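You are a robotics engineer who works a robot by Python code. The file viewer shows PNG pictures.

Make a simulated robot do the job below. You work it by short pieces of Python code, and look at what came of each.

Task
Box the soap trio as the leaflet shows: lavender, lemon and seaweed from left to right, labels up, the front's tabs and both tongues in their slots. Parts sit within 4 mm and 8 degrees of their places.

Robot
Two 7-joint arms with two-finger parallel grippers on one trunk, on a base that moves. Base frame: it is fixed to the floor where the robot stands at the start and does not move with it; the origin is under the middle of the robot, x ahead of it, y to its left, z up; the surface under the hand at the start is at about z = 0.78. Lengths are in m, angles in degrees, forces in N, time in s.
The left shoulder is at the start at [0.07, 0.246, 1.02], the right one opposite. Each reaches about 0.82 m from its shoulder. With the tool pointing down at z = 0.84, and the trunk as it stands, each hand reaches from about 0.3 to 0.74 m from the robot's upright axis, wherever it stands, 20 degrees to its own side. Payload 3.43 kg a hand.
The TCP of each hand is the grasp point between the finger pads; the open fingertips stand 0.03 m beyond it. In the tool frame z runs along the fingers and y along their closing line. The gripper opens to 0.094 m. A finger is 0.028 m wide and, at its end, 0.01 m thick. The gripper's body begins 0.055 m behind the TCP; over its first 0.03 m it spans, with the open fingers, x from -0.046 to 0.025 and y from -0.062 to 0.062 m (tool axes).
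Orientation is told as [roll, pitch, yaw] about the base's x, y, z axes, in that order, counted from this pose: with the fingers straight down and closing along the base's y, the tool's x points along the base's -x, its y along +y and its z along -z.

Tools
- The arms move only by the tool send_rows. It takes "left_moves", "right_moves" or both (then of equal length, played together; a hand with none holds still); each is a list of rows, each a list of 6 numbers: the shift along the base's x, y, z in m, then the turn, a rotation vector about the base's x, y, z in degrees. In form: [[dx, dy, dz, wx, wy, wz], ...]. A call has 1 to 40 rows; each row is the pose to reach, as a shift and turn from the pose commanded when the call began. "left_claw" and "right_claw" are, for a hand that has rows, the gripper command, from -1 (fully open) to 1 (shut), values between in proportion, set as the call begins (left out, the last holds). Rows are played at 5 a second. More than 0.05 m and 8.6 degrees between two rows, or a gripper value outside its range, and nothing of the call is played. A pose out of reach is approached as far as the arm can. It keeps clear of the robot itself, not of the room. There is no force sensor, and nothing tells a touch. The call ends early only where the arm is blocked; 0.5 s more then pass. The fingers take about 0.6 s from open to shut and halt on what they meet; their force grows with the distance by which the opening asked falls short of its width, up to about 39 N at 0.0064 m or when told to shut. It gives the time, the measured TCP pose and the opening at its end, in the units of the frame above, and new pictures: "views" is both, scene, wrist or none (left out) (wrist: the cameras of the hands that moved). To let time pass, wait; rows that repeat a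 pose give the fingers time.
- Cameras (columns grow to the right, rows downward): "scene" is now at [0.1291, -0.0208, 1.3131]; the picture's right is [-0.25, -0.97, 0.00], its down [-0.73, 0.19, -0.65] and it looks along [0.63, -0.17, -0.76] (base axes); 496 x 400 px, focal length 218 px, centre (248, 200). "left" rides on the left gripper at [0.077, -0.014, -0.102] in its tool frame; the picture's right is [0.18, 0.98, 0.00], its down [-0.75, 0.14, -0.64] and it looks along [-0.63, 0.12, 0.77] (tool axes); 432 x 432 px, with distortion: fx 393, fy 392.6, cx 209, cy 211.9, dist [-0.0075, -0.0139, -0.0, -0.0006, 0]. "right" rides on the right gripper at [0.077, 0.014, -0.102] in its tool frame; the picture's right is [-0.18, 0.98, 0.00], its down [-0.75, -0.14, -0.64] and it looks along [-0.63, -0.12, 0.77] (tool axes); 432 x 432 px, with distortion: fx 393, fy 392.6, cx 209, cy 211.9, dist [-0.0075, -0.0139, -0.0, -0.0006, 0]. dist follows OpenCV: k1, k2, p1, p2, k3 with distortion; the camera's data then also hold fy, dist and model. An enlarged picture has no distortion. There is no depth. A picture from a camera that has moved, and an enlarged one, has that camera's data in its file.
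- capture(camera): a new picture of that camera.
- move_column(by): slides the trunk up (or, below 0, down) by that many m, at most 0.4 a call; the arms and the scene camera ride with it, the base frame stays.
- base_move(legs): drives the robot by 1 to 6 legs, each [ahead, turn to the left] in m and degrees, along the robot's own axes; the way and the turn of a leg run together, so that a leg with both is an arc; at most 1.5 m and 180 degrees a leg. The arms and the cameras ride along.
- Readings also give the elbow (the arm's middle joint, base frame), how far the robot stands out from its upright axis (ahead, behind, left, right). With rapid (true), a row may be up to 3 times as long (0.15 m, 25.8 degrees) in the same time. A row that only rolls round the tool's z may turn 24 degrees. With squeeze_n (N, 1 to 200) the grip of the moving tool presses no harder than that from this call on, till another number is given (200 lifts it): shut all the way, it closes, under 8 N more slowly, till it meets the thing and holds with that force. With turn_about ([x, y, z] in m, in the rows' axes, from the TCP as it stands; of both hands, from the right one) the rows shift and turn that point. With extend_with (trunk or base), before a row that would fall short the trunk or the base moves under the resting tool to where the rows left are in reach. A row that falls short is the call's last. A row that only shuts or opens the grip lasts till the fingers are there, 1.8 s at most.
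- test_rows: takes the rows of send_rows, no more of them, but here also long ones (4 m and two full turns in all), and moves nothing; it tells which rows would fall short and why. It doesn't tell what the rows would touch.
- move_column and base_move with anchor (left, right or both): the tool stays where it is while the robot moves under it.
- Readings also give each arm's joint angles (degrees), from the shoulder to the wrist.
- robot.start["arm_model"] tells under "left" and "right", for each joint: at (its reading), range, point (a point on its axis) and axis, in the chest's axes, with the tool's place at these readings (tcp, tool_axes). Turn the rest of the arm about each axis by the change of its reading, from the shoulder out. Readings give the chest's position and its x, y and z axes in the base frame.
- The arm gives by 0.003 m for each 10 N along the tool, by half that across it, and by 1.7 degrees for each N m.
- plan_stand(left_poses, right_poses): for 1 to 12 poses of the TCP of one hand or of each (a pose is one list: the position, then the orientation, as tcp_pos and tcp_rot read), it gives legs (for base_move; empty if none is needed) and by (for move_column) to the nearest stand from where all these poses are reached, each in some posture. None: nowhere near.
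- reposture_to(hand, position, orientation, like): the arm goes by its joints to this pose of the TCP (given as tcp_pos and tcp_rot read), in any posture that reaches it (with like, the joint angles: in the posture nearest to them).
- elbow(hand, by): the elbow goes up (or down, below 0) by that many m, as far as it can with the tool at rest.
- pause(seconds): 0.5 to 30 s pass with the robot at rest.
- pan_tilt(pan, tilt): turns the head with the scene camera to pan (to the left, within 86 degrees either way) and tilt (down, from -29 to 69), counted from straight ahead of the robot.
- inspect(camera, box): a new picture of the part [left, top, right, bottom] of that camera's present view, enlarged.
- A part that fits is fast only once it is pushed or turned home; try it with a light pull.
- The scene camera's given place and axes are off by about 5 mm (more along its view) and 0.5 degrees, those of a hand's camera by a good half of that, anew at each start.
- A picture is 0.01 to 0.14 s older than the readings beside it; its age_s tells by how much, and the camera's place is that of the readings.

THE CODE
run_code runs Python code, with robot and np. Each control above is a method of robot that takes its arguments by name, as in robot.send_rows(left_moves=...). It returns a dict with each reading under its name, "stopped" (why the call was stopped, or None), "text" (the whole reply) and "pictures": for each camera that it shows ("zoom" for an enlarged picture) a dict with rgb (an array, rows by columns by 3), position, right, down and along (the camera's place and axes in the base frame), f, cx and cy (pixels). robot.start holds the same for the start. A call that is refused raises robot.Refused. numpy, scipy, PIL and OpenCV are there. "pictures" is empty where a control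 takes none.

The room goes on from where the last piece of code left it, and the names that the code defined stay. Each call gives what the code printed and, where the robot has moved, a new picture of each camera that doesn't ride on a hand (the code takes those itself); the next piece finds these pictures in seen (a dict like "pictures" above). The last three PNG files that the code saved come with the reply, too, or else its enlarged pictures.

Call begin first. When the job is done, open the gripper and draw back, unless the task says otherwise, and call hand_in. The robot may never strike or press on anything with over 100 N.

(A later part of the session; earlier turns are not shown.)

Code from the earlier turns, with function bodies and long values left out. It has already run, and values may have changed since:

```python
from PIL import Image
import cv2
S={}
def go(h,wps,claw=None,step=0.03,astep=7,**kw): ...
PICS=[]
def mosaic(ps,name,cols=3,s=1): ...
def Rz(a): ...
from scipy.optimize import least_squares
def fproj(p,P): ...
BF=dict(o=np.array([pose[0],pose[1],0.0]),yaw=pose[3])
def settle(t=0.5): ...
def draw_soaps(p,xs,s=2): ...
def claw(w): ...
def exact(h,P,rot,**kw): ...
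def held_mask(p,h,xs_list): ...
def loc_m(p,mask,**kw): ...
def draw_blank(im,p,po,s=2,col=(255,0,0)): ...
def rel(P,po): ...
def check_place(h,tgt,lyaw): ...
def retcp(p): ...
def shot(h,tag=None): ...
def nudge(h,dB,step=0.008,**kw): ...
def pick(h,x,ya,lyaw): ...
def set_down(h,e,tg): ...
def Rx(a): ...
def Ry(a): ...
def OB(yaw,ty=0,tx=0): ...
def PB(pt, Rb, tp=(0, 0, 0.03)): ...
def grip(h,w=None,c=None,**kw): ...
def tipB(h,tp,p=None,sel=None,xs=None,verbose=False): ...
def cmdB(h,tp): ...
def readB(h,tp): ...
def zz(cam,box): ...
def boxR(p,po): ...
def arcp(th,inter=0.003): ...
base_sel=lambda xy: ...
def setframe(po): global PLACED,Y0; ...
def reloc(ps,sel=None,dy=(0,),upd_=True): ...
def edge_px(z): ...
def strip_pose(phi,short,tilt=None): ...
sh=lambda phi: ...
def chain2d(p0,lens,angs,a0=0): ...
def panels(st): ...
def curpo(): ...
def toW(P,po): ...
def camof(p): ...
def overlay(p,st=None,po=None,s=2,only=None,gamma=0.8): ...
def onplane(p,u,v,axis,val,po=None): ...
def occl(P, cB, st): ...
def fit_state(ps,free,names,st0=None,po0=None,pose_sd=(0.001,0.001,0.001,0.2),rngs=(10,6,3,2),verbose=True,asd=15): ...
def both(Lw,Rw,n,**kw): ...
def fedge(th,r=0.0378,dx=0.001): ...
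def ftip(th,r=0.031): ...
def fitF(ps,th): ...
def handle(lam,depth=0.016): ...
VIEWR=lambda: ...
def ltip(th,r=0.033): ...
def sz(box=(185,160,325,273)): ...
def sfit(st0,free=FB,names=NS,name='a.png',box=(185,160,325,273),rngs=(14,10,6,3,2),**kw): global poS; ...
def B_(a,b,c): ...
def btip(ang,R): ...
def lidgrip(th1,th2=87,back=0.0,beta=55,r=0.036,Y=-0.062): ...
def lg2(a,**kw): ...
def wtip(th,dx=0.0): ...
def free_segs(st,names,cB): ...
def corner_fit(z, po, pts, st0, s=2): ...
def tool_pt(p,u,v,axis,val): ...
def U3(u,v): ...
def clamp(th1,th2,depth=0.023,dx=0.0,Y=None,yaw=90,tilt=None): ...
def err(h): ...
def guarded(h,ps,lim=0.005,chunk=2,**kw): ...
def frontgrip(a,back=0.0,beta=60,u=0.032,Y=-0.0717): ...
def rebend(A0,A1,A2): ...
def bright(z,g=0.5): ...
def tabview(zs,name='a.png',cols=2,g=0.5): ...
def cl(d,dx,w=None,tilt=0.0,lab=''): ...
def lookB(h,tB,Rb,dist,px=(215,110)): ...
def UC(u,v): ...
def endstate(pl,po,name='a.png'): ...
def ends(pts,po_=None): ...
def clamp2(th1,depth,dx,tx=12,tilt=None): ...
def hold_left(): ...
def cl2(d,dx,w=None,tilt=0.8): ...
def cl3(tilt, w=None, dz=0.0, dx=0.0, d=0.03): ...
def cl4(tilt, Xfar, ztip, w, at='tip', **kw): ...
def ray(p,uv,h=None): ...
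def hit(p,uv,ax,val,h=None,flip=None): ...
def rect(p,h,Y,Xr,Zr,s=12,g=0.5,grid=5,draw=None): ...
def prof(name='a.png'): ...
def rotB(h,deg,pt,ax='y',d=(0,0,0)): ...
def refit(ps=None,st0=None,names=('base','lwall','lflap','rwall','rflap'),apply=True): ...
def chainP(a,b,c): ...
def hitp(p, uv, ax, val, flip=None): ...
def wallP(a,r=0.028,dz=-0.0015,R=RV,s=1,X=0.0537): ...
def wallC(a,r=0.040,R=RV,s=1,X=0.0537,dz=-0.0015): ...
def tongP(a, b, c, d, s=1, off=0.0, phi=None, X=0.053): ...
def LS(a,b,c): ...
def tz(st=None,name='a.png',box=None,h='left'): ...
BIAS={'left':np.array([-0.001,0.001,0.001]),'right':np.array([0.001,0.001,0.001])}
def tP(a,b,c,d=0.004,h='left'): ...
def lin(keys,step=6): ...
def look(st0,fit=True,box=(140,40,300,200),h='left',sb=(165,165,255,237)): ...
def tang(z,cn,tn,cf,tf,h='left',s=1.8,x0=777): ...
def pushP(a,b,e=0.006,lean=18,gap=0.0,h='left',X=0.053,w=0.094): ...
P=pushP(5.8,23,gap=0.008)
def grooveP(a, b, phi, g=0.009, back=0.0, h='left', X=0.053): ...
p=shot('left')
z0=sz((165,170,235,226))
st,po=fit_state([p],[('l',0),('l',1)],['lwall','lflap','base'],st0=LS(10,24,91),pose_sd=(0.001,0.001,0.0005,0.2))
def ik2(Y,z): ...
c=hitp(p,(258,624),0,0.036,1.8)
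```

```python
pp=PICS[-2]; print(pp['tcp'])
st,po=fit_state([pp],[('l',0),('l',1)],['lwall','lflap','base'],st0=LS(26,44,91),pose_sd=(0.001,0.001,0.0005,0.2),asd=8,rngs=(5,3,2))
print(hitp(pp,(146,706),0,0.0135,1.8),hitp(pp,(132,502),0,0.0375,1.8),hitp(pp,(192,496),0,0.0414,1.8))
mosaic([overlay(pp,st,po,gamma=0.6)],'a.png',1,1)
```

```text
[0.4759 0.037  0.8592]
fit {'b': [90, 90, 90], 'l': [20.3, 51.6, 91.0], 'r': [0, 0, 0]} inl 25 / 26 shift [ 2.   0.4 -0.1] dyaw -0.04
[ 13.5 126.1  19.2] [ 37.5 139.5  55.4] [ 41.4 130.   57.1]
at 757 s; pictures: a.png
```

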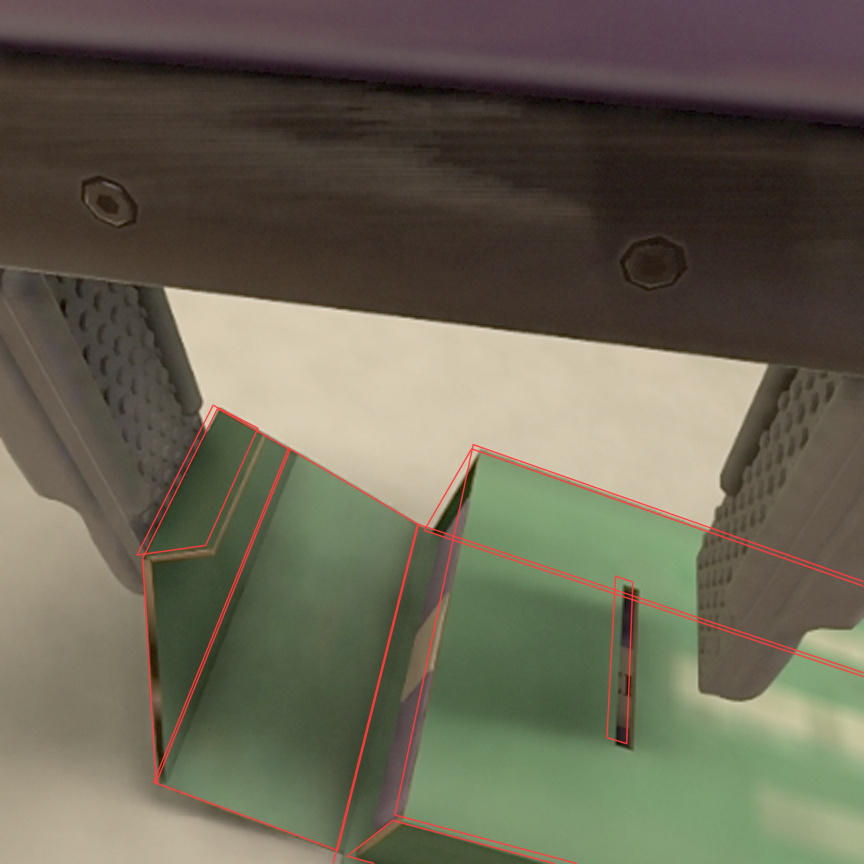

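```python
P=pushP(10.6,22,e=0.008,gap=0.008)
go('left',[(P[0]+[0,0,0.035],P[1])],quiet=True,claw=-1); settle(); go('left',[P],quiet=True,step=0.012)
guarded('left',[pushP(10.6,22,e=0.008,gap=0.003)]+[pushP(a,b,e=e/1000) for a,b,e in lin([(10.6,22,8),(25,38,10),(40,38,13),(56,34,15)],step=5)],lim=0.005,chunk=4); settle(4)
p=shot('left'); z0=sz((165,160,255,232))
nudge('left',(0,0.04,0.0),step=0.012,quiet=True); nudge('left',(0,0.01,0.03),step=0.02,quiet=True); settle()
p2=shot('left')
st,po=fit_state([p2],[('l',0),('l',1)],['lwall','lflap','base'],st0=LS(38,23,91),pose_sd=(0.001,0.001,0.0005,0.2),asd=8)
mosaic([overlay(p,LS(56,34,91),gamma=0.6),overlay(p2,st,po,gamma=0.6)],'a.png',2,0.9)
z0=sz((165,170,235,226)); Image.fromarray(bright(z0,0.6)).resize((992,800),Image.LANCZOS).save('b.png')
```

```text
left err [-1.4  0.8  2.4] w 0.0936
fit {'b': [90, 90, 90], 'l': [23.9, 33.7, 91.0], 'r': [0, 0, 0]} inl 25 / 26 shift [ 0.1 -0.5  0. ] dyaw -0.07
at 772 s; pictures: scene, a.png, b.png
```

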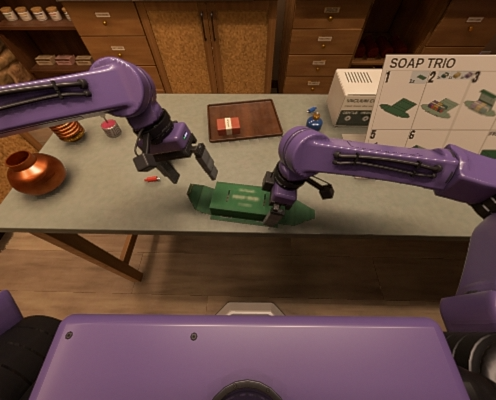

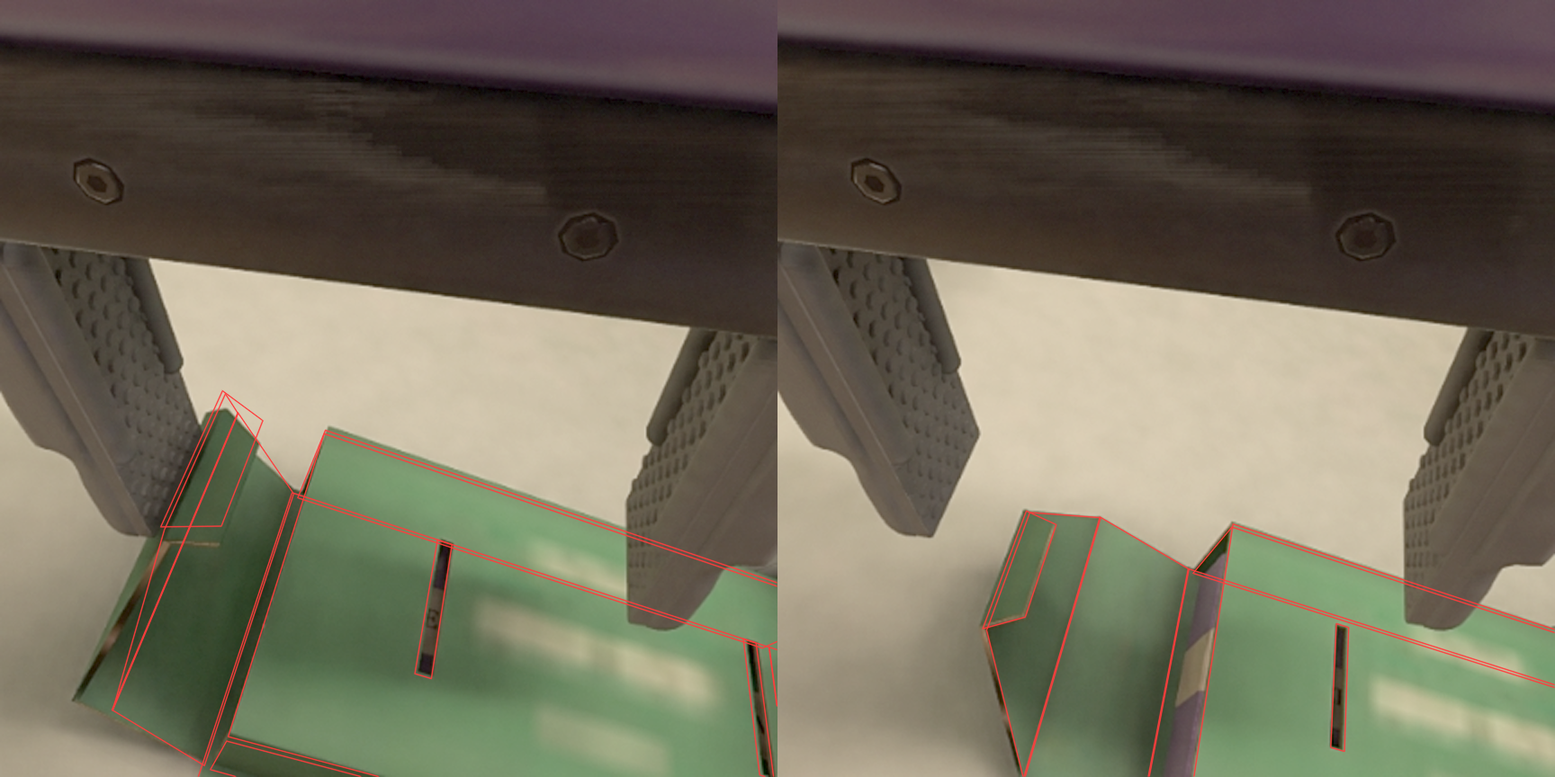

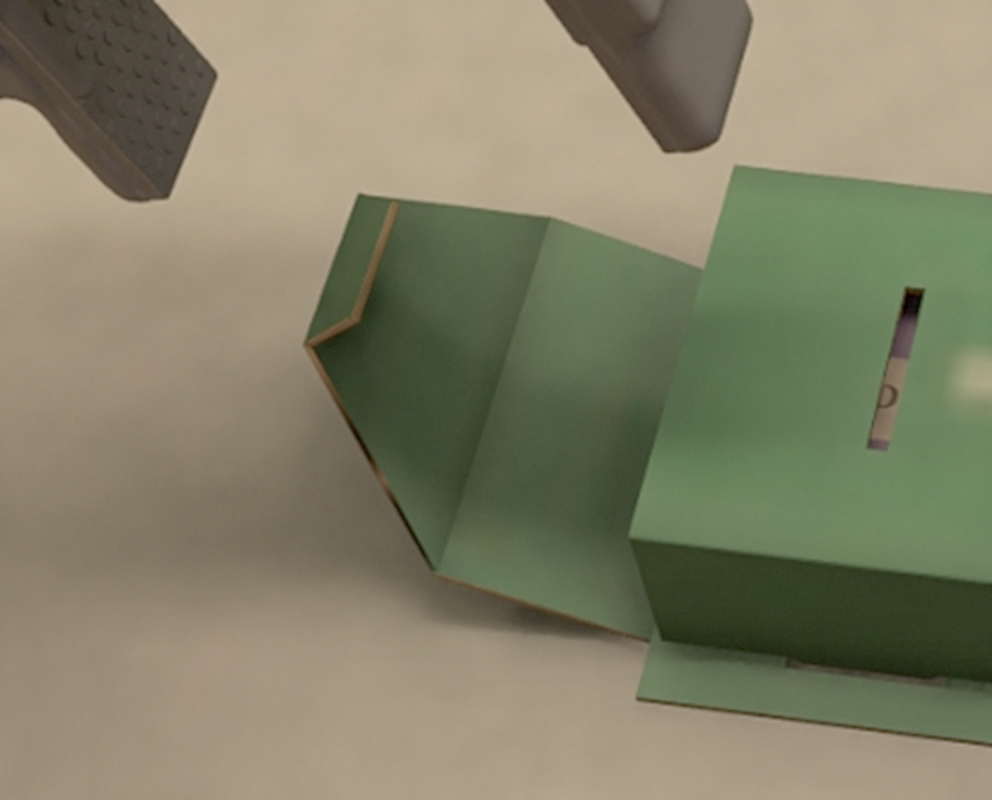

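```python
G=0.0065
go('left',[grooveP(24,33.7,30,G,back=0.04)],quiet=True,claw=claw(G)); settle()
go('left',[grooveP(24,33.7,30,G,back=0.012)],quiet=True,step=0.015); go('left',[grooveP(24,33.7,30,G,back=0.003)],quiet=True,step=0.006); settle(); print(S['left_width'],np.round(err('left')*1000,1))
z=tz(LS(24,33.7,91),box=[150,50,290,190])
```

```text
0.0071 [-1.7  0.8  1.9]
at 777 s; pictures: scene, a.png
```

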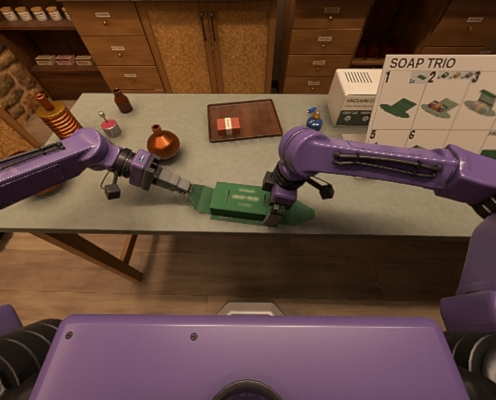

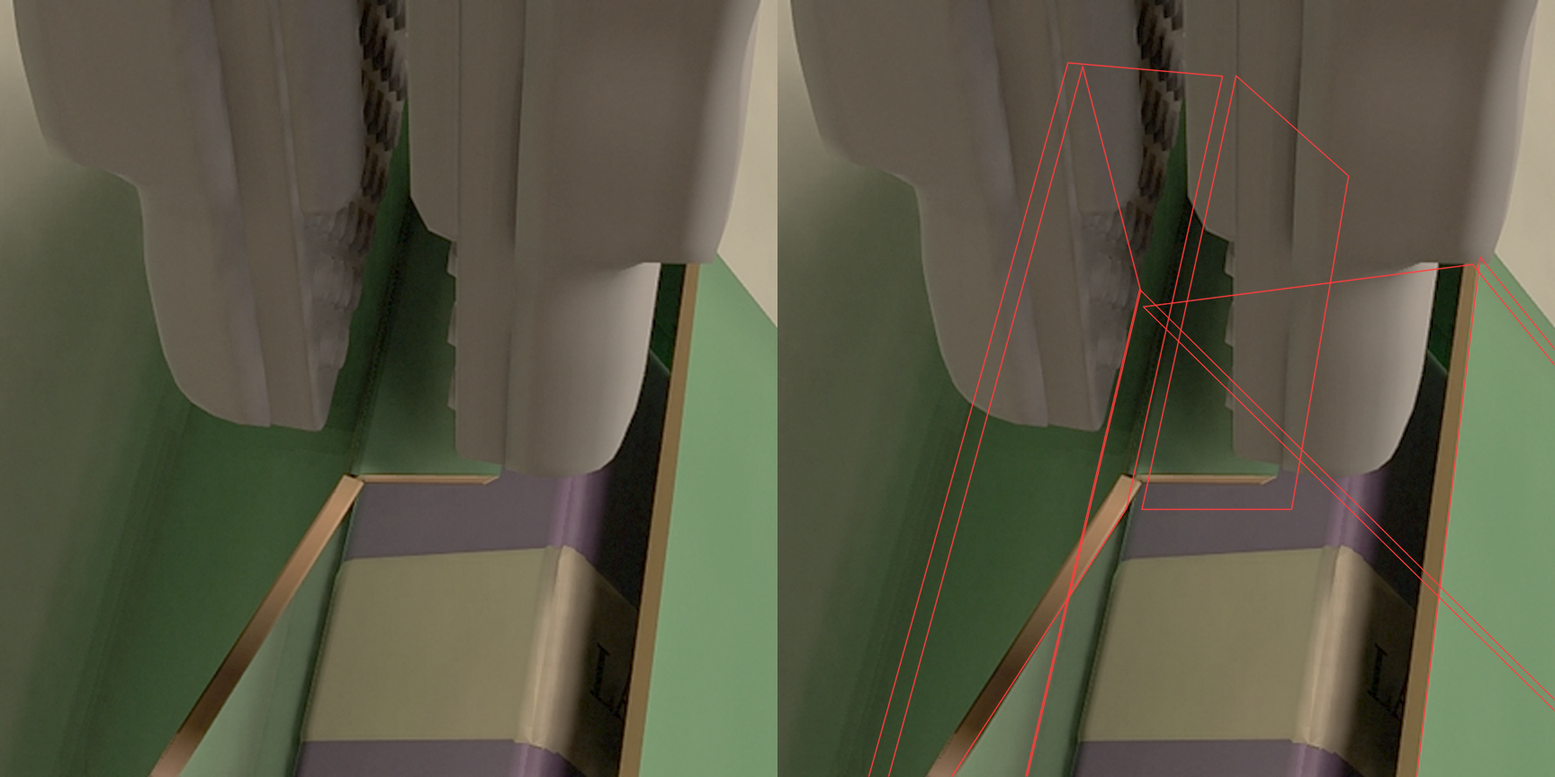

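```python
guarded('left',[grooveP(24,33.7,30,G)]+[grooveP(*k,G) for k in lin([(24,33.7,30),(19,48,31),(14,62,36),(8,85,48)],step=4)],lim=0.005,chunk=3); settle()
z=tz(LS(8,85,100),box=[150,50,290,190])
z0=sz((165,170,235,226)); Image.fromarray(bright(z0,0.6)).resize((992,800),Image.LANCZOS).save('b.png')
```

```text
left err [-0.5  1.   0.6] w 0.0066
at 784 s; pictures: scene, a.png, b.png
```

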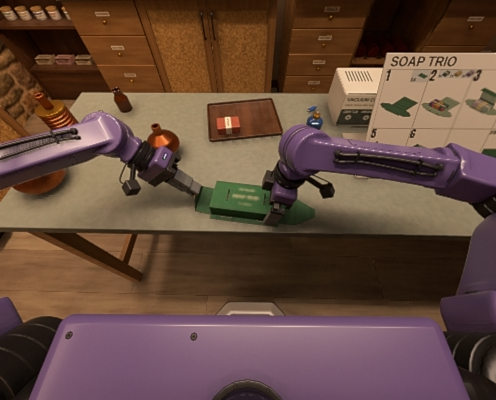

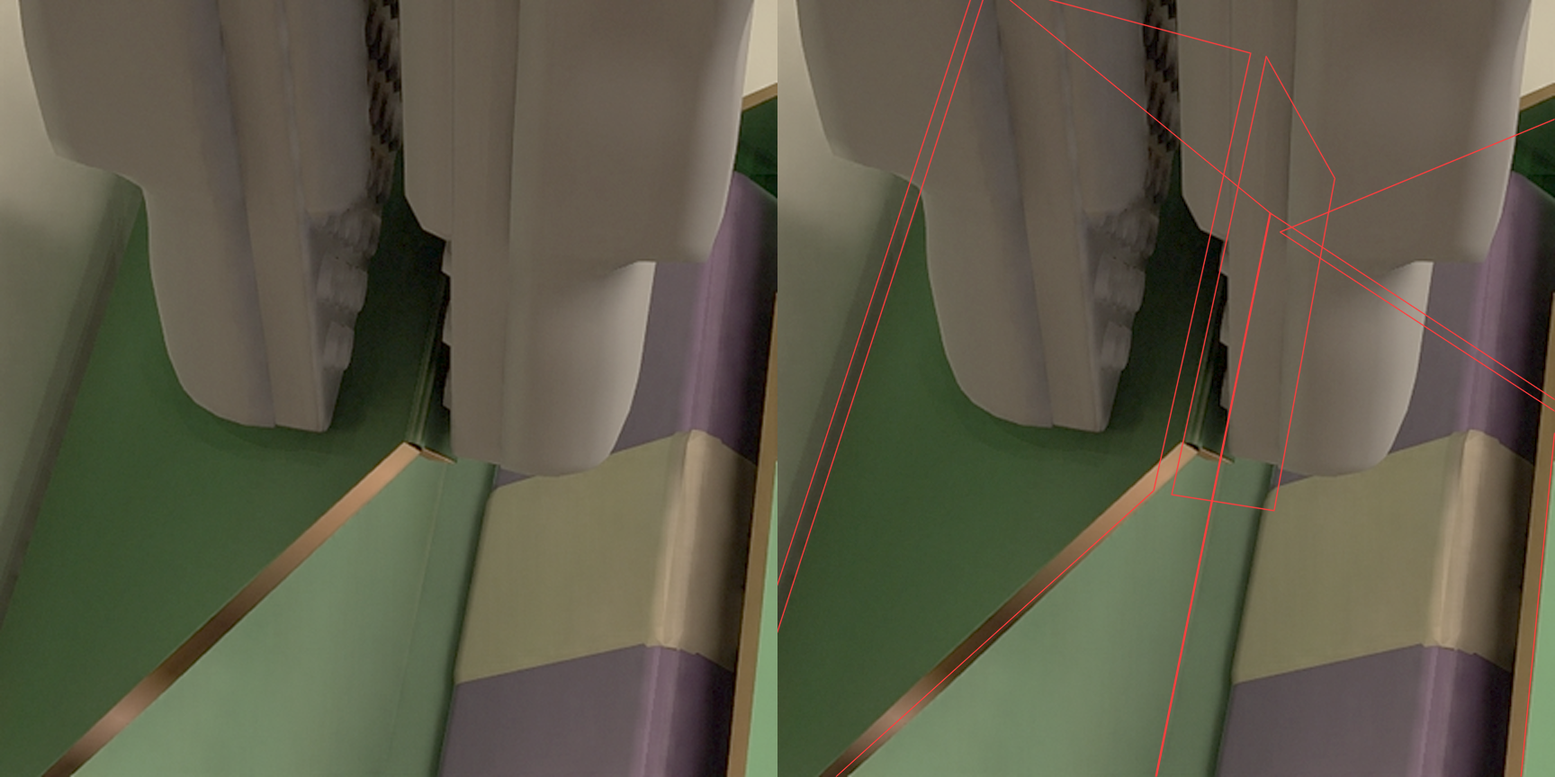

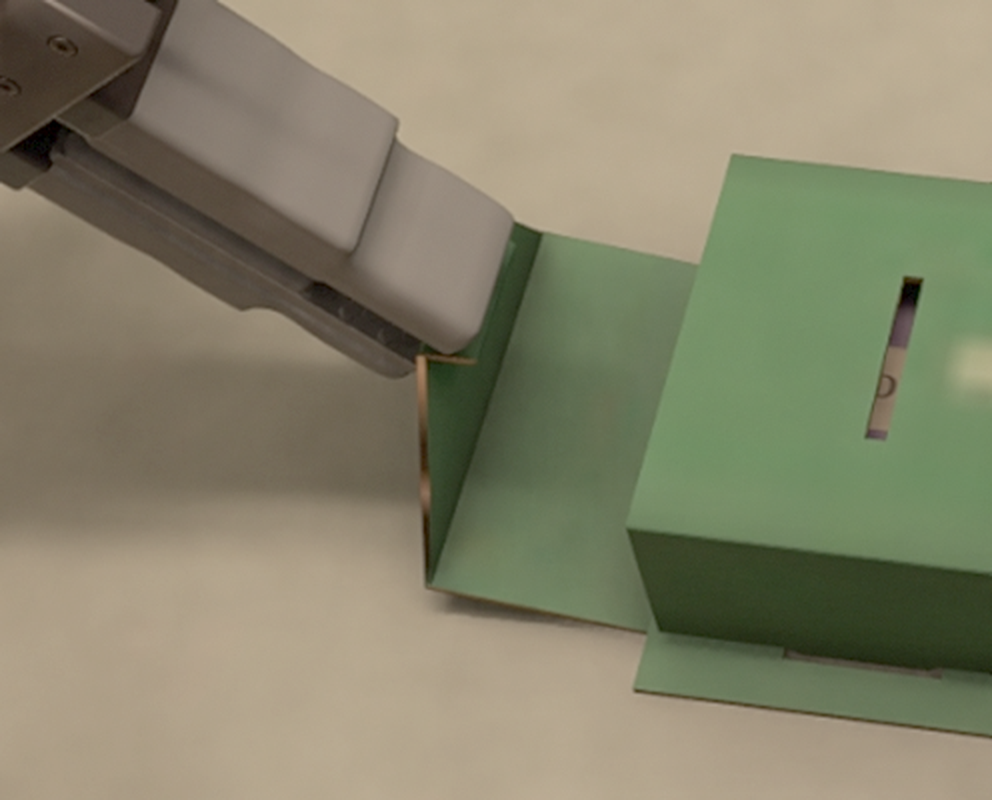

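```python
go('left',[grooveP(*k,G) for k in lin([(8,85,48),(17,57,42)],step=6)]+[grooveP(17,57,42,G,back=0.012),grooveP(17,57,45,G,back=0.03)],quiet=True)
grip('left',w=0.002,quiet=True); settle()
p=shot('left'); z0=sz((165,170,235,226))
st,po=fit_state([p],[('l',0),('l',1)],['lwall','lflap','base'],st0=LS(17,57,95),pose_sd=(0.001,0.001,0.0005,0.2),asd=8)
z=zz('left',[130,20,310,200]); z['h']='left'
mosaic([overlay(p,st,po,gamma=0.6),overlay(z,st,po,gamma=0.6)],'a.png',2,0.9)
Image.fromarray(bright(z0,0.6)).resize((992,800),Image.LANCZOS).save('b.png'); print(S['left_width'])
```

```text
fit {'b': [90, 90, 90], 'l': [18.7, 46.7, 95.0], 'r': [0, 0, 0]} inl 11 / 11 shift [-0.  -0.2  0. ] dyaw 0.00
0.0012
at 787 s; pictures: scene, a.png, b.png
```

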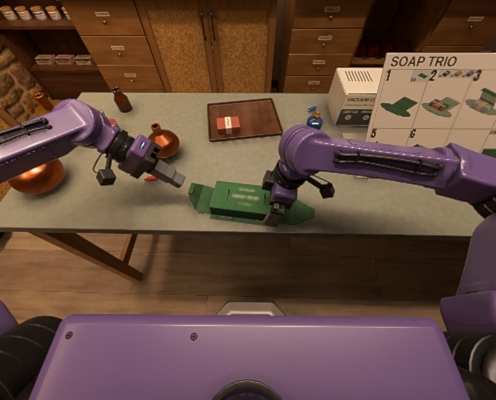

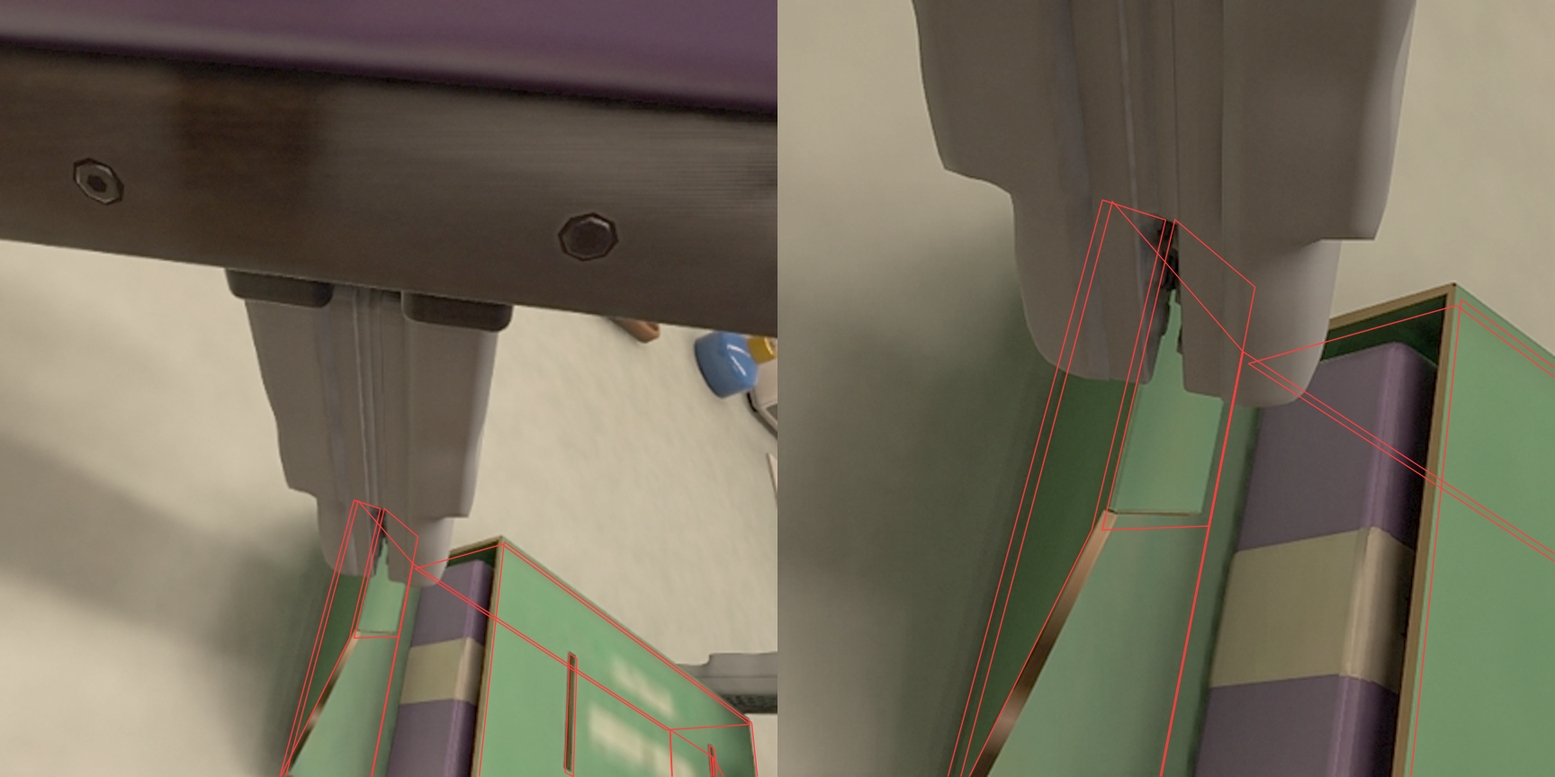

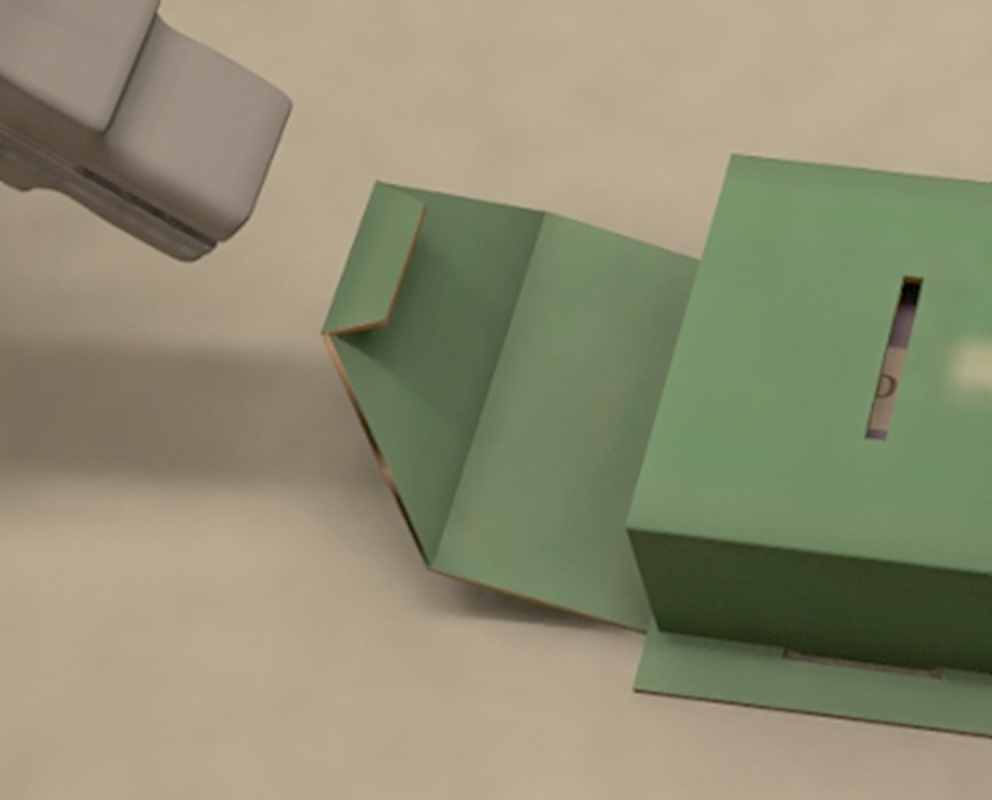

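```python
def padP(Y,z,phi,w,inner=True,h='left',X=0.053):
    # tip edge of the inner (or outer) finger's pad at (|Y|,z); tool direction phi
    s=1 if h=='left' else -1
    P=PB((X,s*Y,z),OB(0,tx=s*(phi-90)),(0,(-1 if inner else 1)*s*w/2,0.031)); return (P[0]-Rz(BF['yaw'])@BIAS[h],P[1])
W=0.04
go('left',[padP(0.150,0.095,65,W),padP(0.128,0.075,92,W)],quiet=True,claw=claw(W)); settle()
p=shot('left'); st,po=fit_state([p],[('l',0),('l',1)],['lwall','lflap','base'],st0=LS(19,47,105),pose_sd=(0.001,0.001,0.0005,0.2),asd=8)
z=zz('left',[130,0,330,200]); z['h']='left'
mosaic([overlay(p,st,po,gamma=0.6),overlay(z,st,po,gamma=0.6)],'a.png',2,0.9)
```

```text
fit {'b': [90, 90, 90], 'l': [21.2, 44.6, 105.0], 'r': [0, 0, 0]} inl 14 / 14 shift [ 0.5 -0.   0.1] dyaw -0.03
at 789 s; pictures: scene, a.png
```

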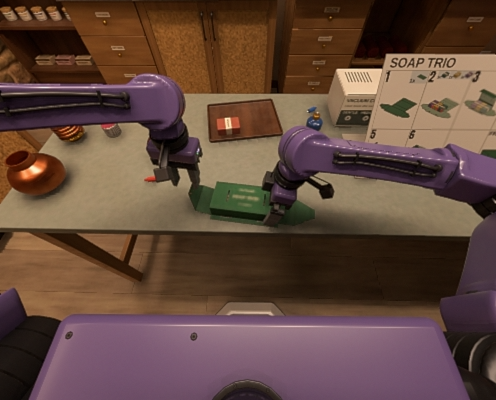

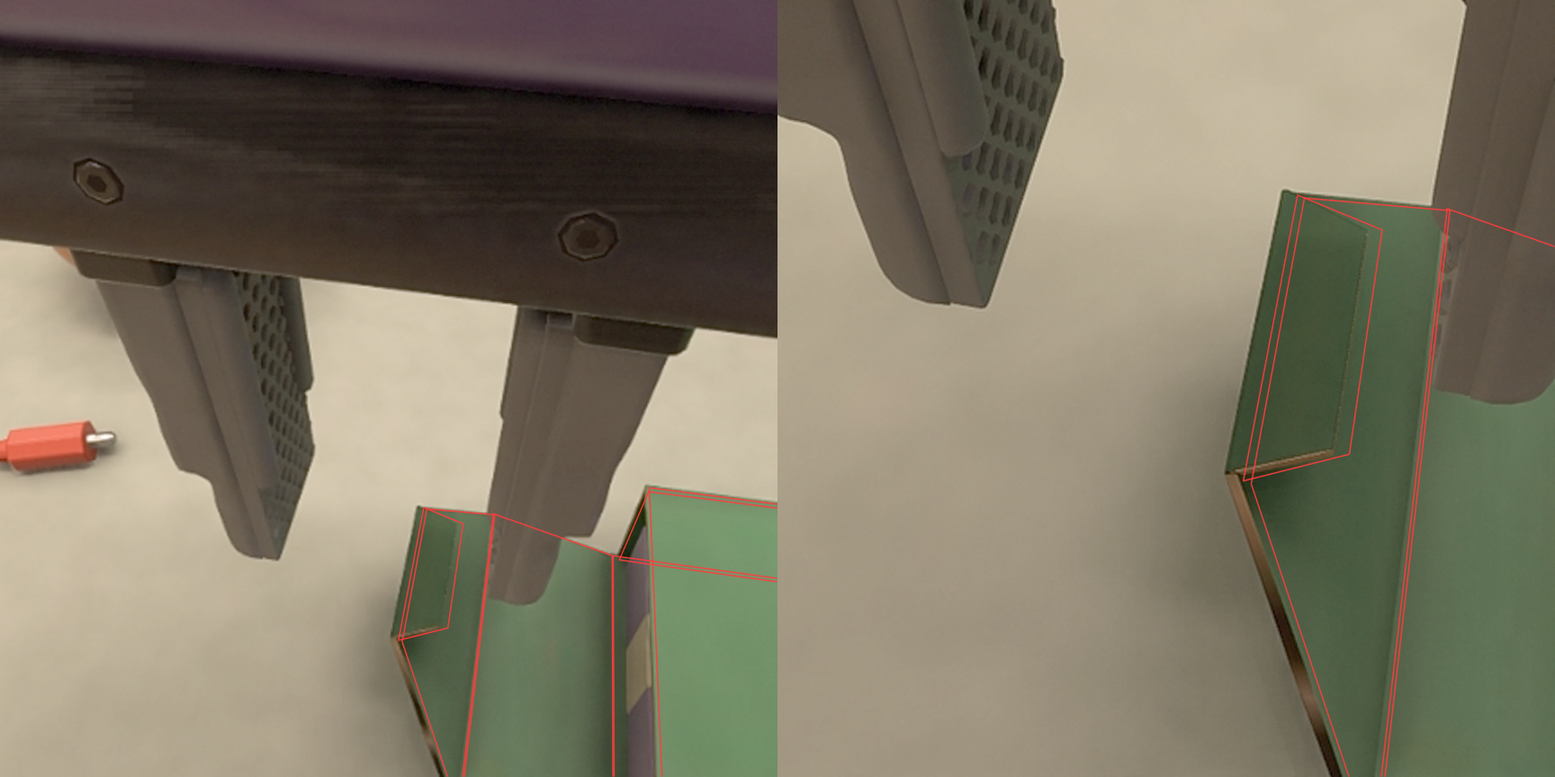

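```python
go('left',[padP(0.130,0.041,92,W)],quiet=True,step=0.012)
zl=[]
def snap(box=(110,40,270,200),h='left'):
    z=zz(h,list(box)); z['h']=h; zl.append(z); return z
for keys in ([(130,41,92),(140,39,94),(148,35,96)],[(148,35,96),(155,30,99)],[(155,30,99),(159,27.5,101)]):
    guarded('left',[padP(y/1000,z_/1000,ph,W) for y,z_,ph in lin(keys,step=3)],lim=0.005,chunk=4); settle(); snap()
mosaic([bright(z,0.6) for z in zl],'a.png',3,1.25)
z0=sz((165,170,235,226)); Image.fromarray(bright(z0,0.6)).resize((992,800),Image.LANCZOS).save('b.png')
```

```text
left err [-1.2  0.7  1.4] w 0.0405
left err [-0.9  1.6  0.6] w 0.0405
left err [ 0.  -0.2 -0.1] w 0.0405
at 797 s; pictures: scene, a.png, b.png
```

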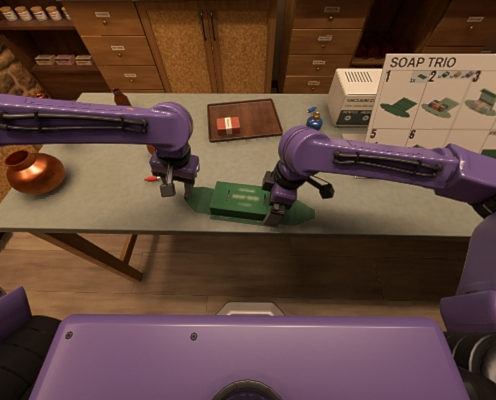

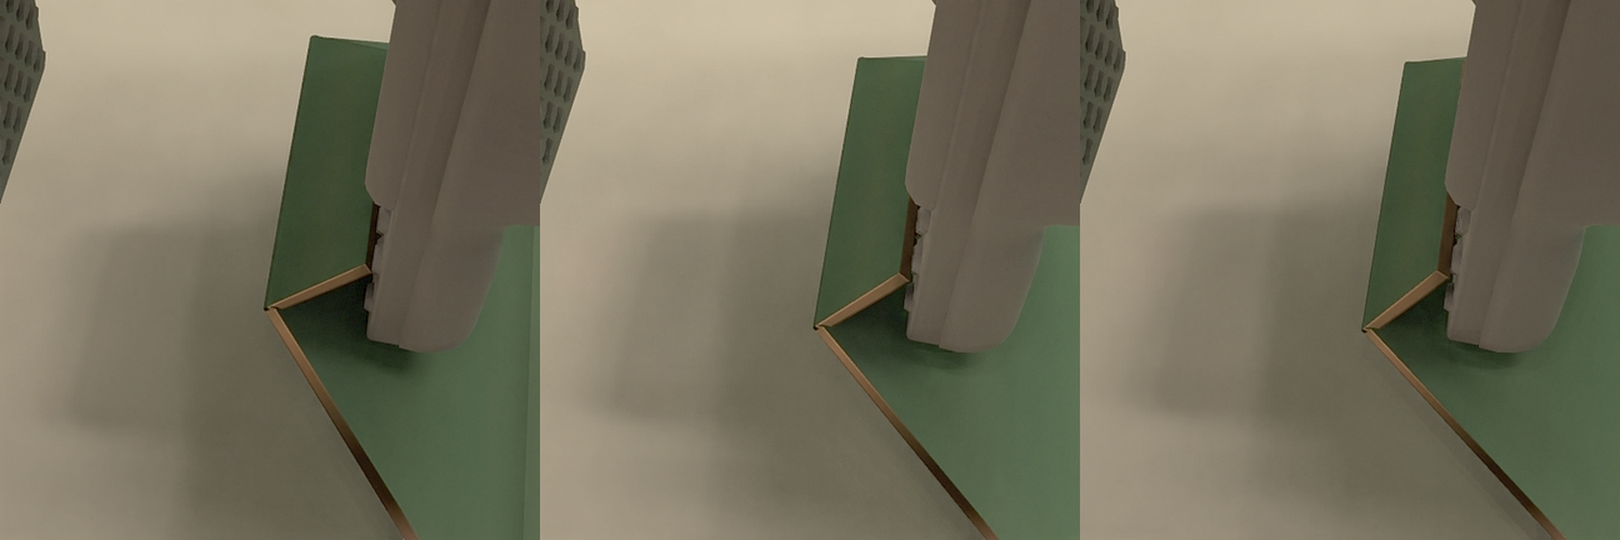

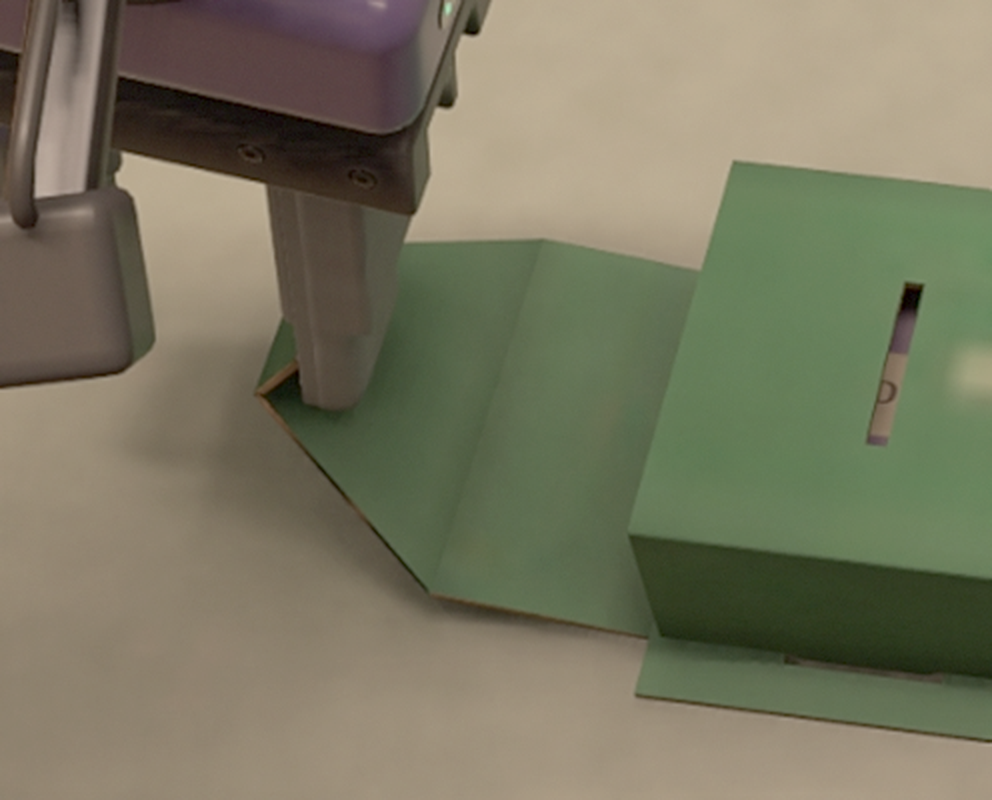

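```python
def orange(z):
    im=cv2.GaussianBlur(np.asarray(z['rgb']).astype(np.float32),(0,0),0.8); R,Gc,Bc=im[...,0],im[...,1],im[...,2]
    return ((R-Bc)/(R+8)>0.36)&((R-Gc)/(R+8)>0.14)
def edgefit(z,abc,side='l',dx=0.0,show=None,far=False):
    # fits flap direction f and tongue direction t from the near (or far) cut edges; returns C(Y,z), f, t
    s=1 if side=='l' else -1; q=camof(z); pts,ds=chainP(*abc); sg=1 if far else -1
    x=np.r_[pts[2]*1000,abc[0]+abc[1],sum(abc)]; yy,xx=np.nonzero(orange(z)); U=np.c_[xx,yy].astype(float)
    def P(x):
        C=x[:2]/1000; f,t=np.radians(x[2:]); Bp=C-0.0415*np.array([np.cos(f),np.sin(f)]); T=C+0.0104*np.array([np.cos(t),np.sin(t)])
        return fproj(q,toW(np.array([(0.053+dx+sg*0.041,s*Bp[0],Bp[1]),(0.053+dx+sg*0.017,s*C[0],C[1]),(0.053+dx+sg*0.0131,s*T[0],T[1])]),curpo()))
    def dist(U,a,b,lo=0,hi=1):
        d=b-a; tt=(U-a)@d/(d@d); n=np.array([-d[1],d[0]])/np.hypot(*d); return (U-a)@n,tt
    k=q['f']/150.  # px per mm
    for rng in (5,3,1.6,1.3):
        a,b,c=P(x); d1,t1=dist(U,a,b); d2,t2=dist(U,b,c)
        m1=(np.abs(d1)<rng*k)&(t1>0.03)&(t1<0.95)&~((np.abs(d2)<np.abs(d1))&(t2>0)&(t2<1.1)); m2=(np.abs(d2)<rng*k)&(t2>0.15)&(t2<0.88)&~m1
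        def f(y):
            a,b,c=P(y); return np.r_[dist(U[m1],a,b)[0]/np.sqrt(max(m1.sum(),1)),dist(U[m2],b,c)[0]/np.sqrt(max(m2.sum(),1)),0.01*(y-x)]
        x=least_squares(f,x,loss='soft_l1',f_scale=0.5).x
    a_=np.degrees(np.arctan2(x[1]-41.5*np.sin(np.radians(x[2]))+0.75,x[0]-41.5*np.cos(np.radians(x[2]))-89))
    print('C',np.round(x[:2],1),'f %.1f t %.1f  C-angle %.1f  A~%.1f'%(x[2],x[3],x[3]-x[2],a_),m1.sum(),m2.sum())
    im=bright(z,0.6).copy(); im[orange(z)]=(im[orange(z)]*0.6+np.array([100,100,0])).astype(np.uint8); cv2.polylines(im,[np.round(P(x)*16).astype(np.int32)],False,(255,0,0),1,cv2.LINE_AA,4)
    return x,im
ims=[edgefit(z_,g,dx=0.001)[1] for z_,g in zip([z]+zl,[(21,44,108),(13,35,106),(10,28,104),(9,24,102)])]
mosaic(ims,'a.png',4,0.95)
```

```text
C [146.1  52.8] f 65.2 t 175.3  C-angle 110.0  A~21.8 1100 179
C [155.7  45.5] f 50.5 t 158.5  C-angle 108.1  A~19.5 1818 631
C [160.1  38.2] f 39.8 t 147.8  C-angle 108.0  A~17.5 1485 643
C [164.2  30.2] f 35.2 t 141.8  C-angle 106.7  A~9.8 1403 636
at 797 s; pictures: a.png
```

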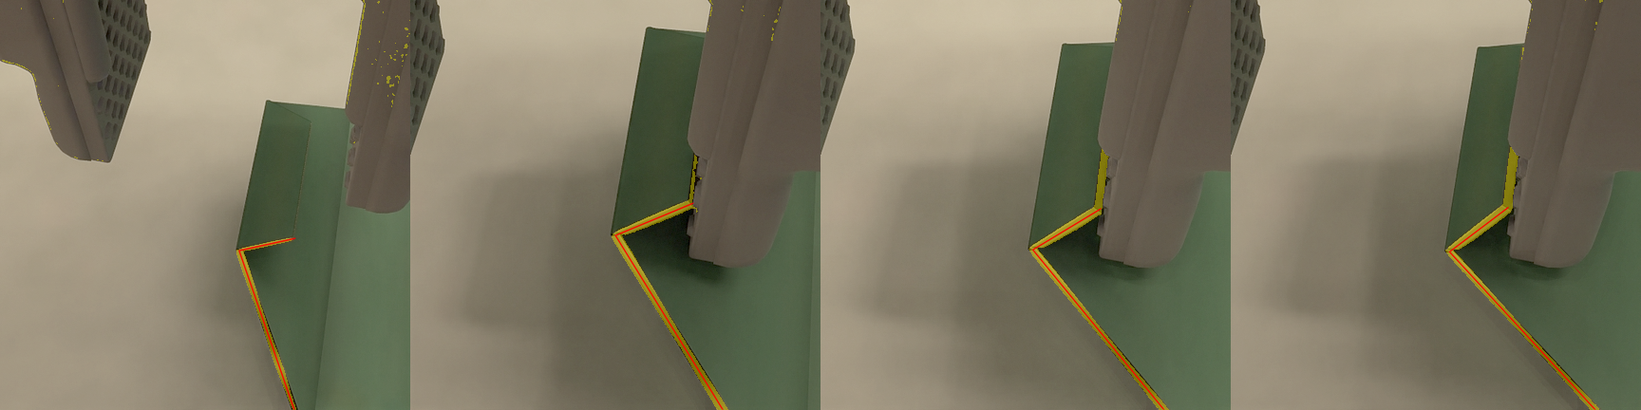

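```python
ims=[]; g=(10,28,100)
for y,z_,ph in [(160,31,103),(161.5,34,105),(163,35.5,106)]:
    go('left',[padP(y/1000,z_/1000,ph,W)],quiet=True,step=0.002,astep=2); settle(); x,im=edgefit(snap(),g,dx=0.001); ims.append(im); print(np.round(err('left')*1000,1))
    g=(g[0],x[2]-g[0],x[3]-x[2]-8)
mosaic(ims,'a.png',3,1.2)
```

```text
C [163.9  33.4] f 37.0 t 127.6  C-angle 90.7  A~12.4 1371 679
[-1.7 -0.8  0.6]
C [162.7  34.7] f 37.7 t 116.4  C-angle 78.7  A~13.8 1251 712
[-1.8  0.2  0. ]
C [162.8  36.4] f 37.3 t 106.4  C-angle 69.1  A~16.5 1190 764
[-0.7  0.3  1.7]
at 801 s; pictures: scene, a.png
```

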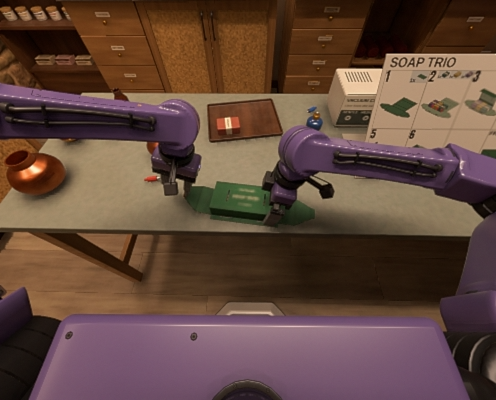

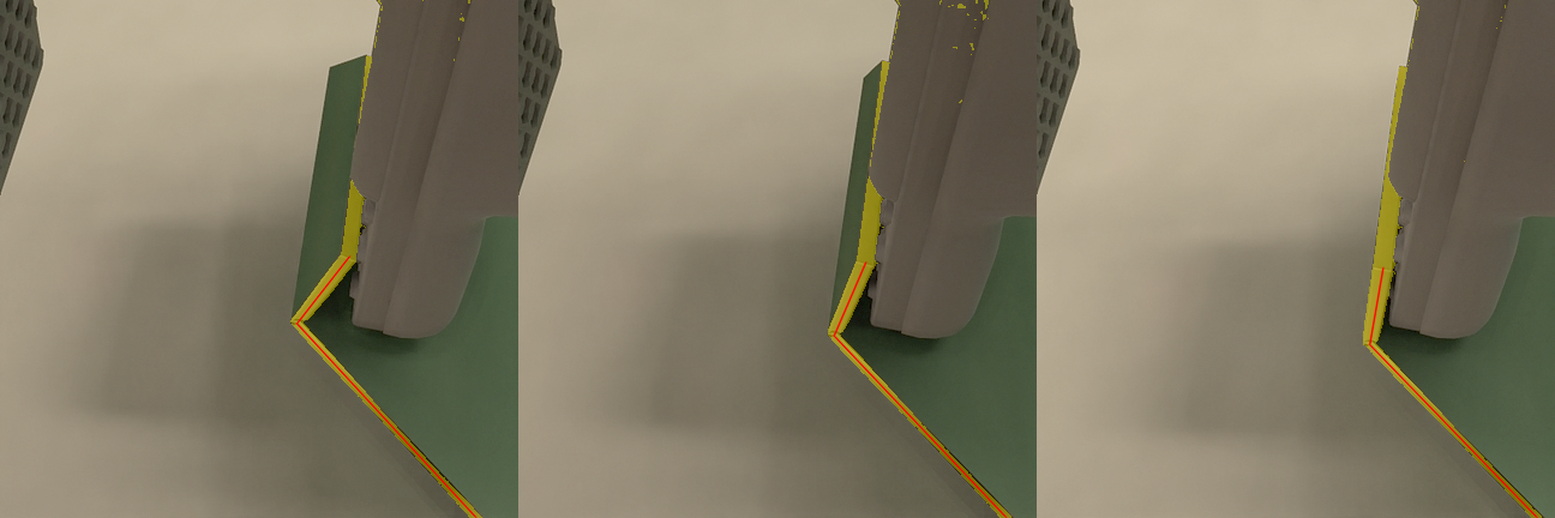

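```python
settle(5); x,im0=edgefit(snap(),(15,22,69),dx=0.001)
go('left',[padP(y/1000,z_/1000,ph,W) for y,z_,ph in [(158,35,104),(150,38,100),(140,42,95),(128,45,92)]],quiet=True,step=0.006); settle(1)
x,im=edgefit(snap((130,40,330,240)),(18,40,95),dx=0.001)
mosaic([im0,im],'a.png',2,1.5)
```

```text
C [162.8  36.3] f 37.1 t 106.0  C-angle 68.8  A~16.4 1187 763
C [155.9  43.4] f 47.5 t 126.7  C-angle 79.2  A~19.2 920 373
at 808 s; pictures: scene, a.png
```

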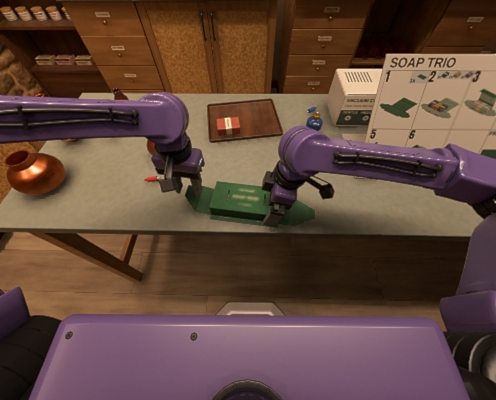

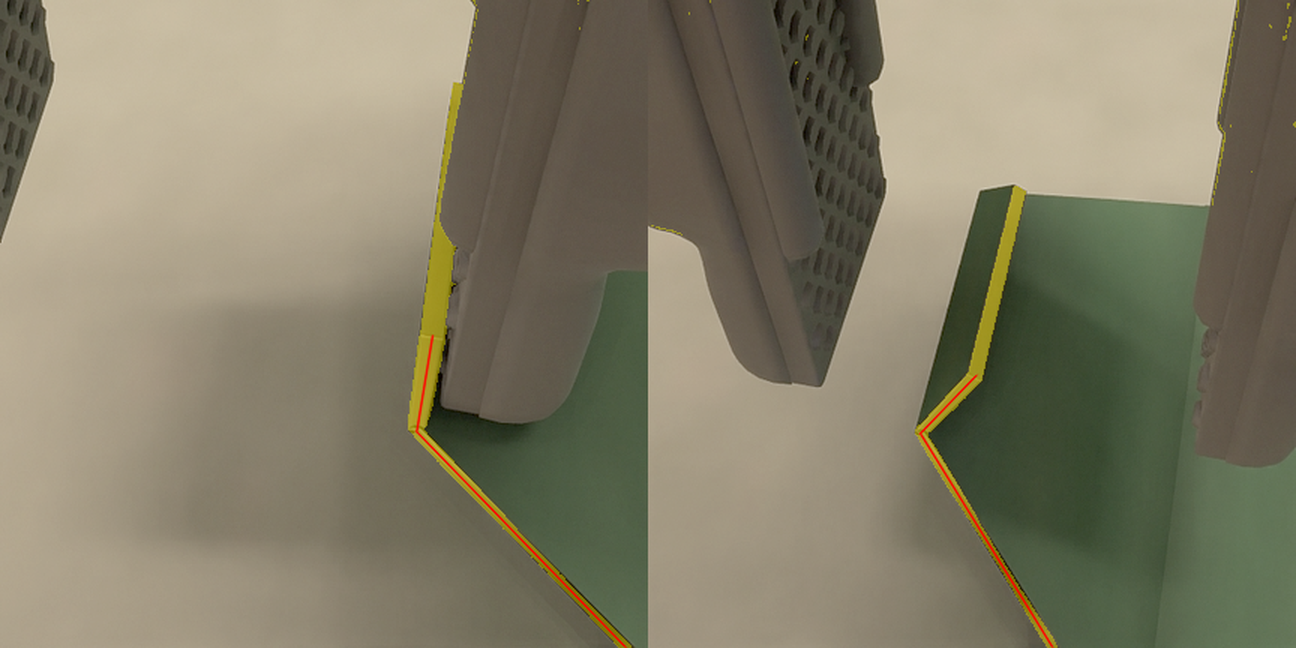

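```python
BIAS['left']=np.array([-0.0005,0.0,0.001])
nudge('left',(0,0,0.025),step=0.015,quiet=True)
go('left',[tP(19.2,28.3,75,d=0.03)],quiet=True,claw=claw(0.014)); settle()
go('left',[tP(19.2,28.3,75,d=0.012)],quiet=True,step=0.01); go('left',[tP(19.2,28.3,76,d=0.0048)],quiet=True,step=0.005); settle(); print(np.round(err('left')*1000,1))
z1=snap((140,40,300,200))
grip('left',c=1,squeeze_n=30,quiet=True); settle(); print(S['left_width'])
z2=snap((140,40,300,200)); x,im=edgefit(z2,(19,28,76),dx=0.001)
mosaic([bright(z1,0.6),bright(z2,0.6)],'a.png',2,1.8)
```

```text
[0.2 0.  0.7]
0.0009
C [154.8  43.1] f 47.9 t 124.1  C-angle 76.2  A~19.0 822 565
at 815 s; pictures: scene, a.png
```

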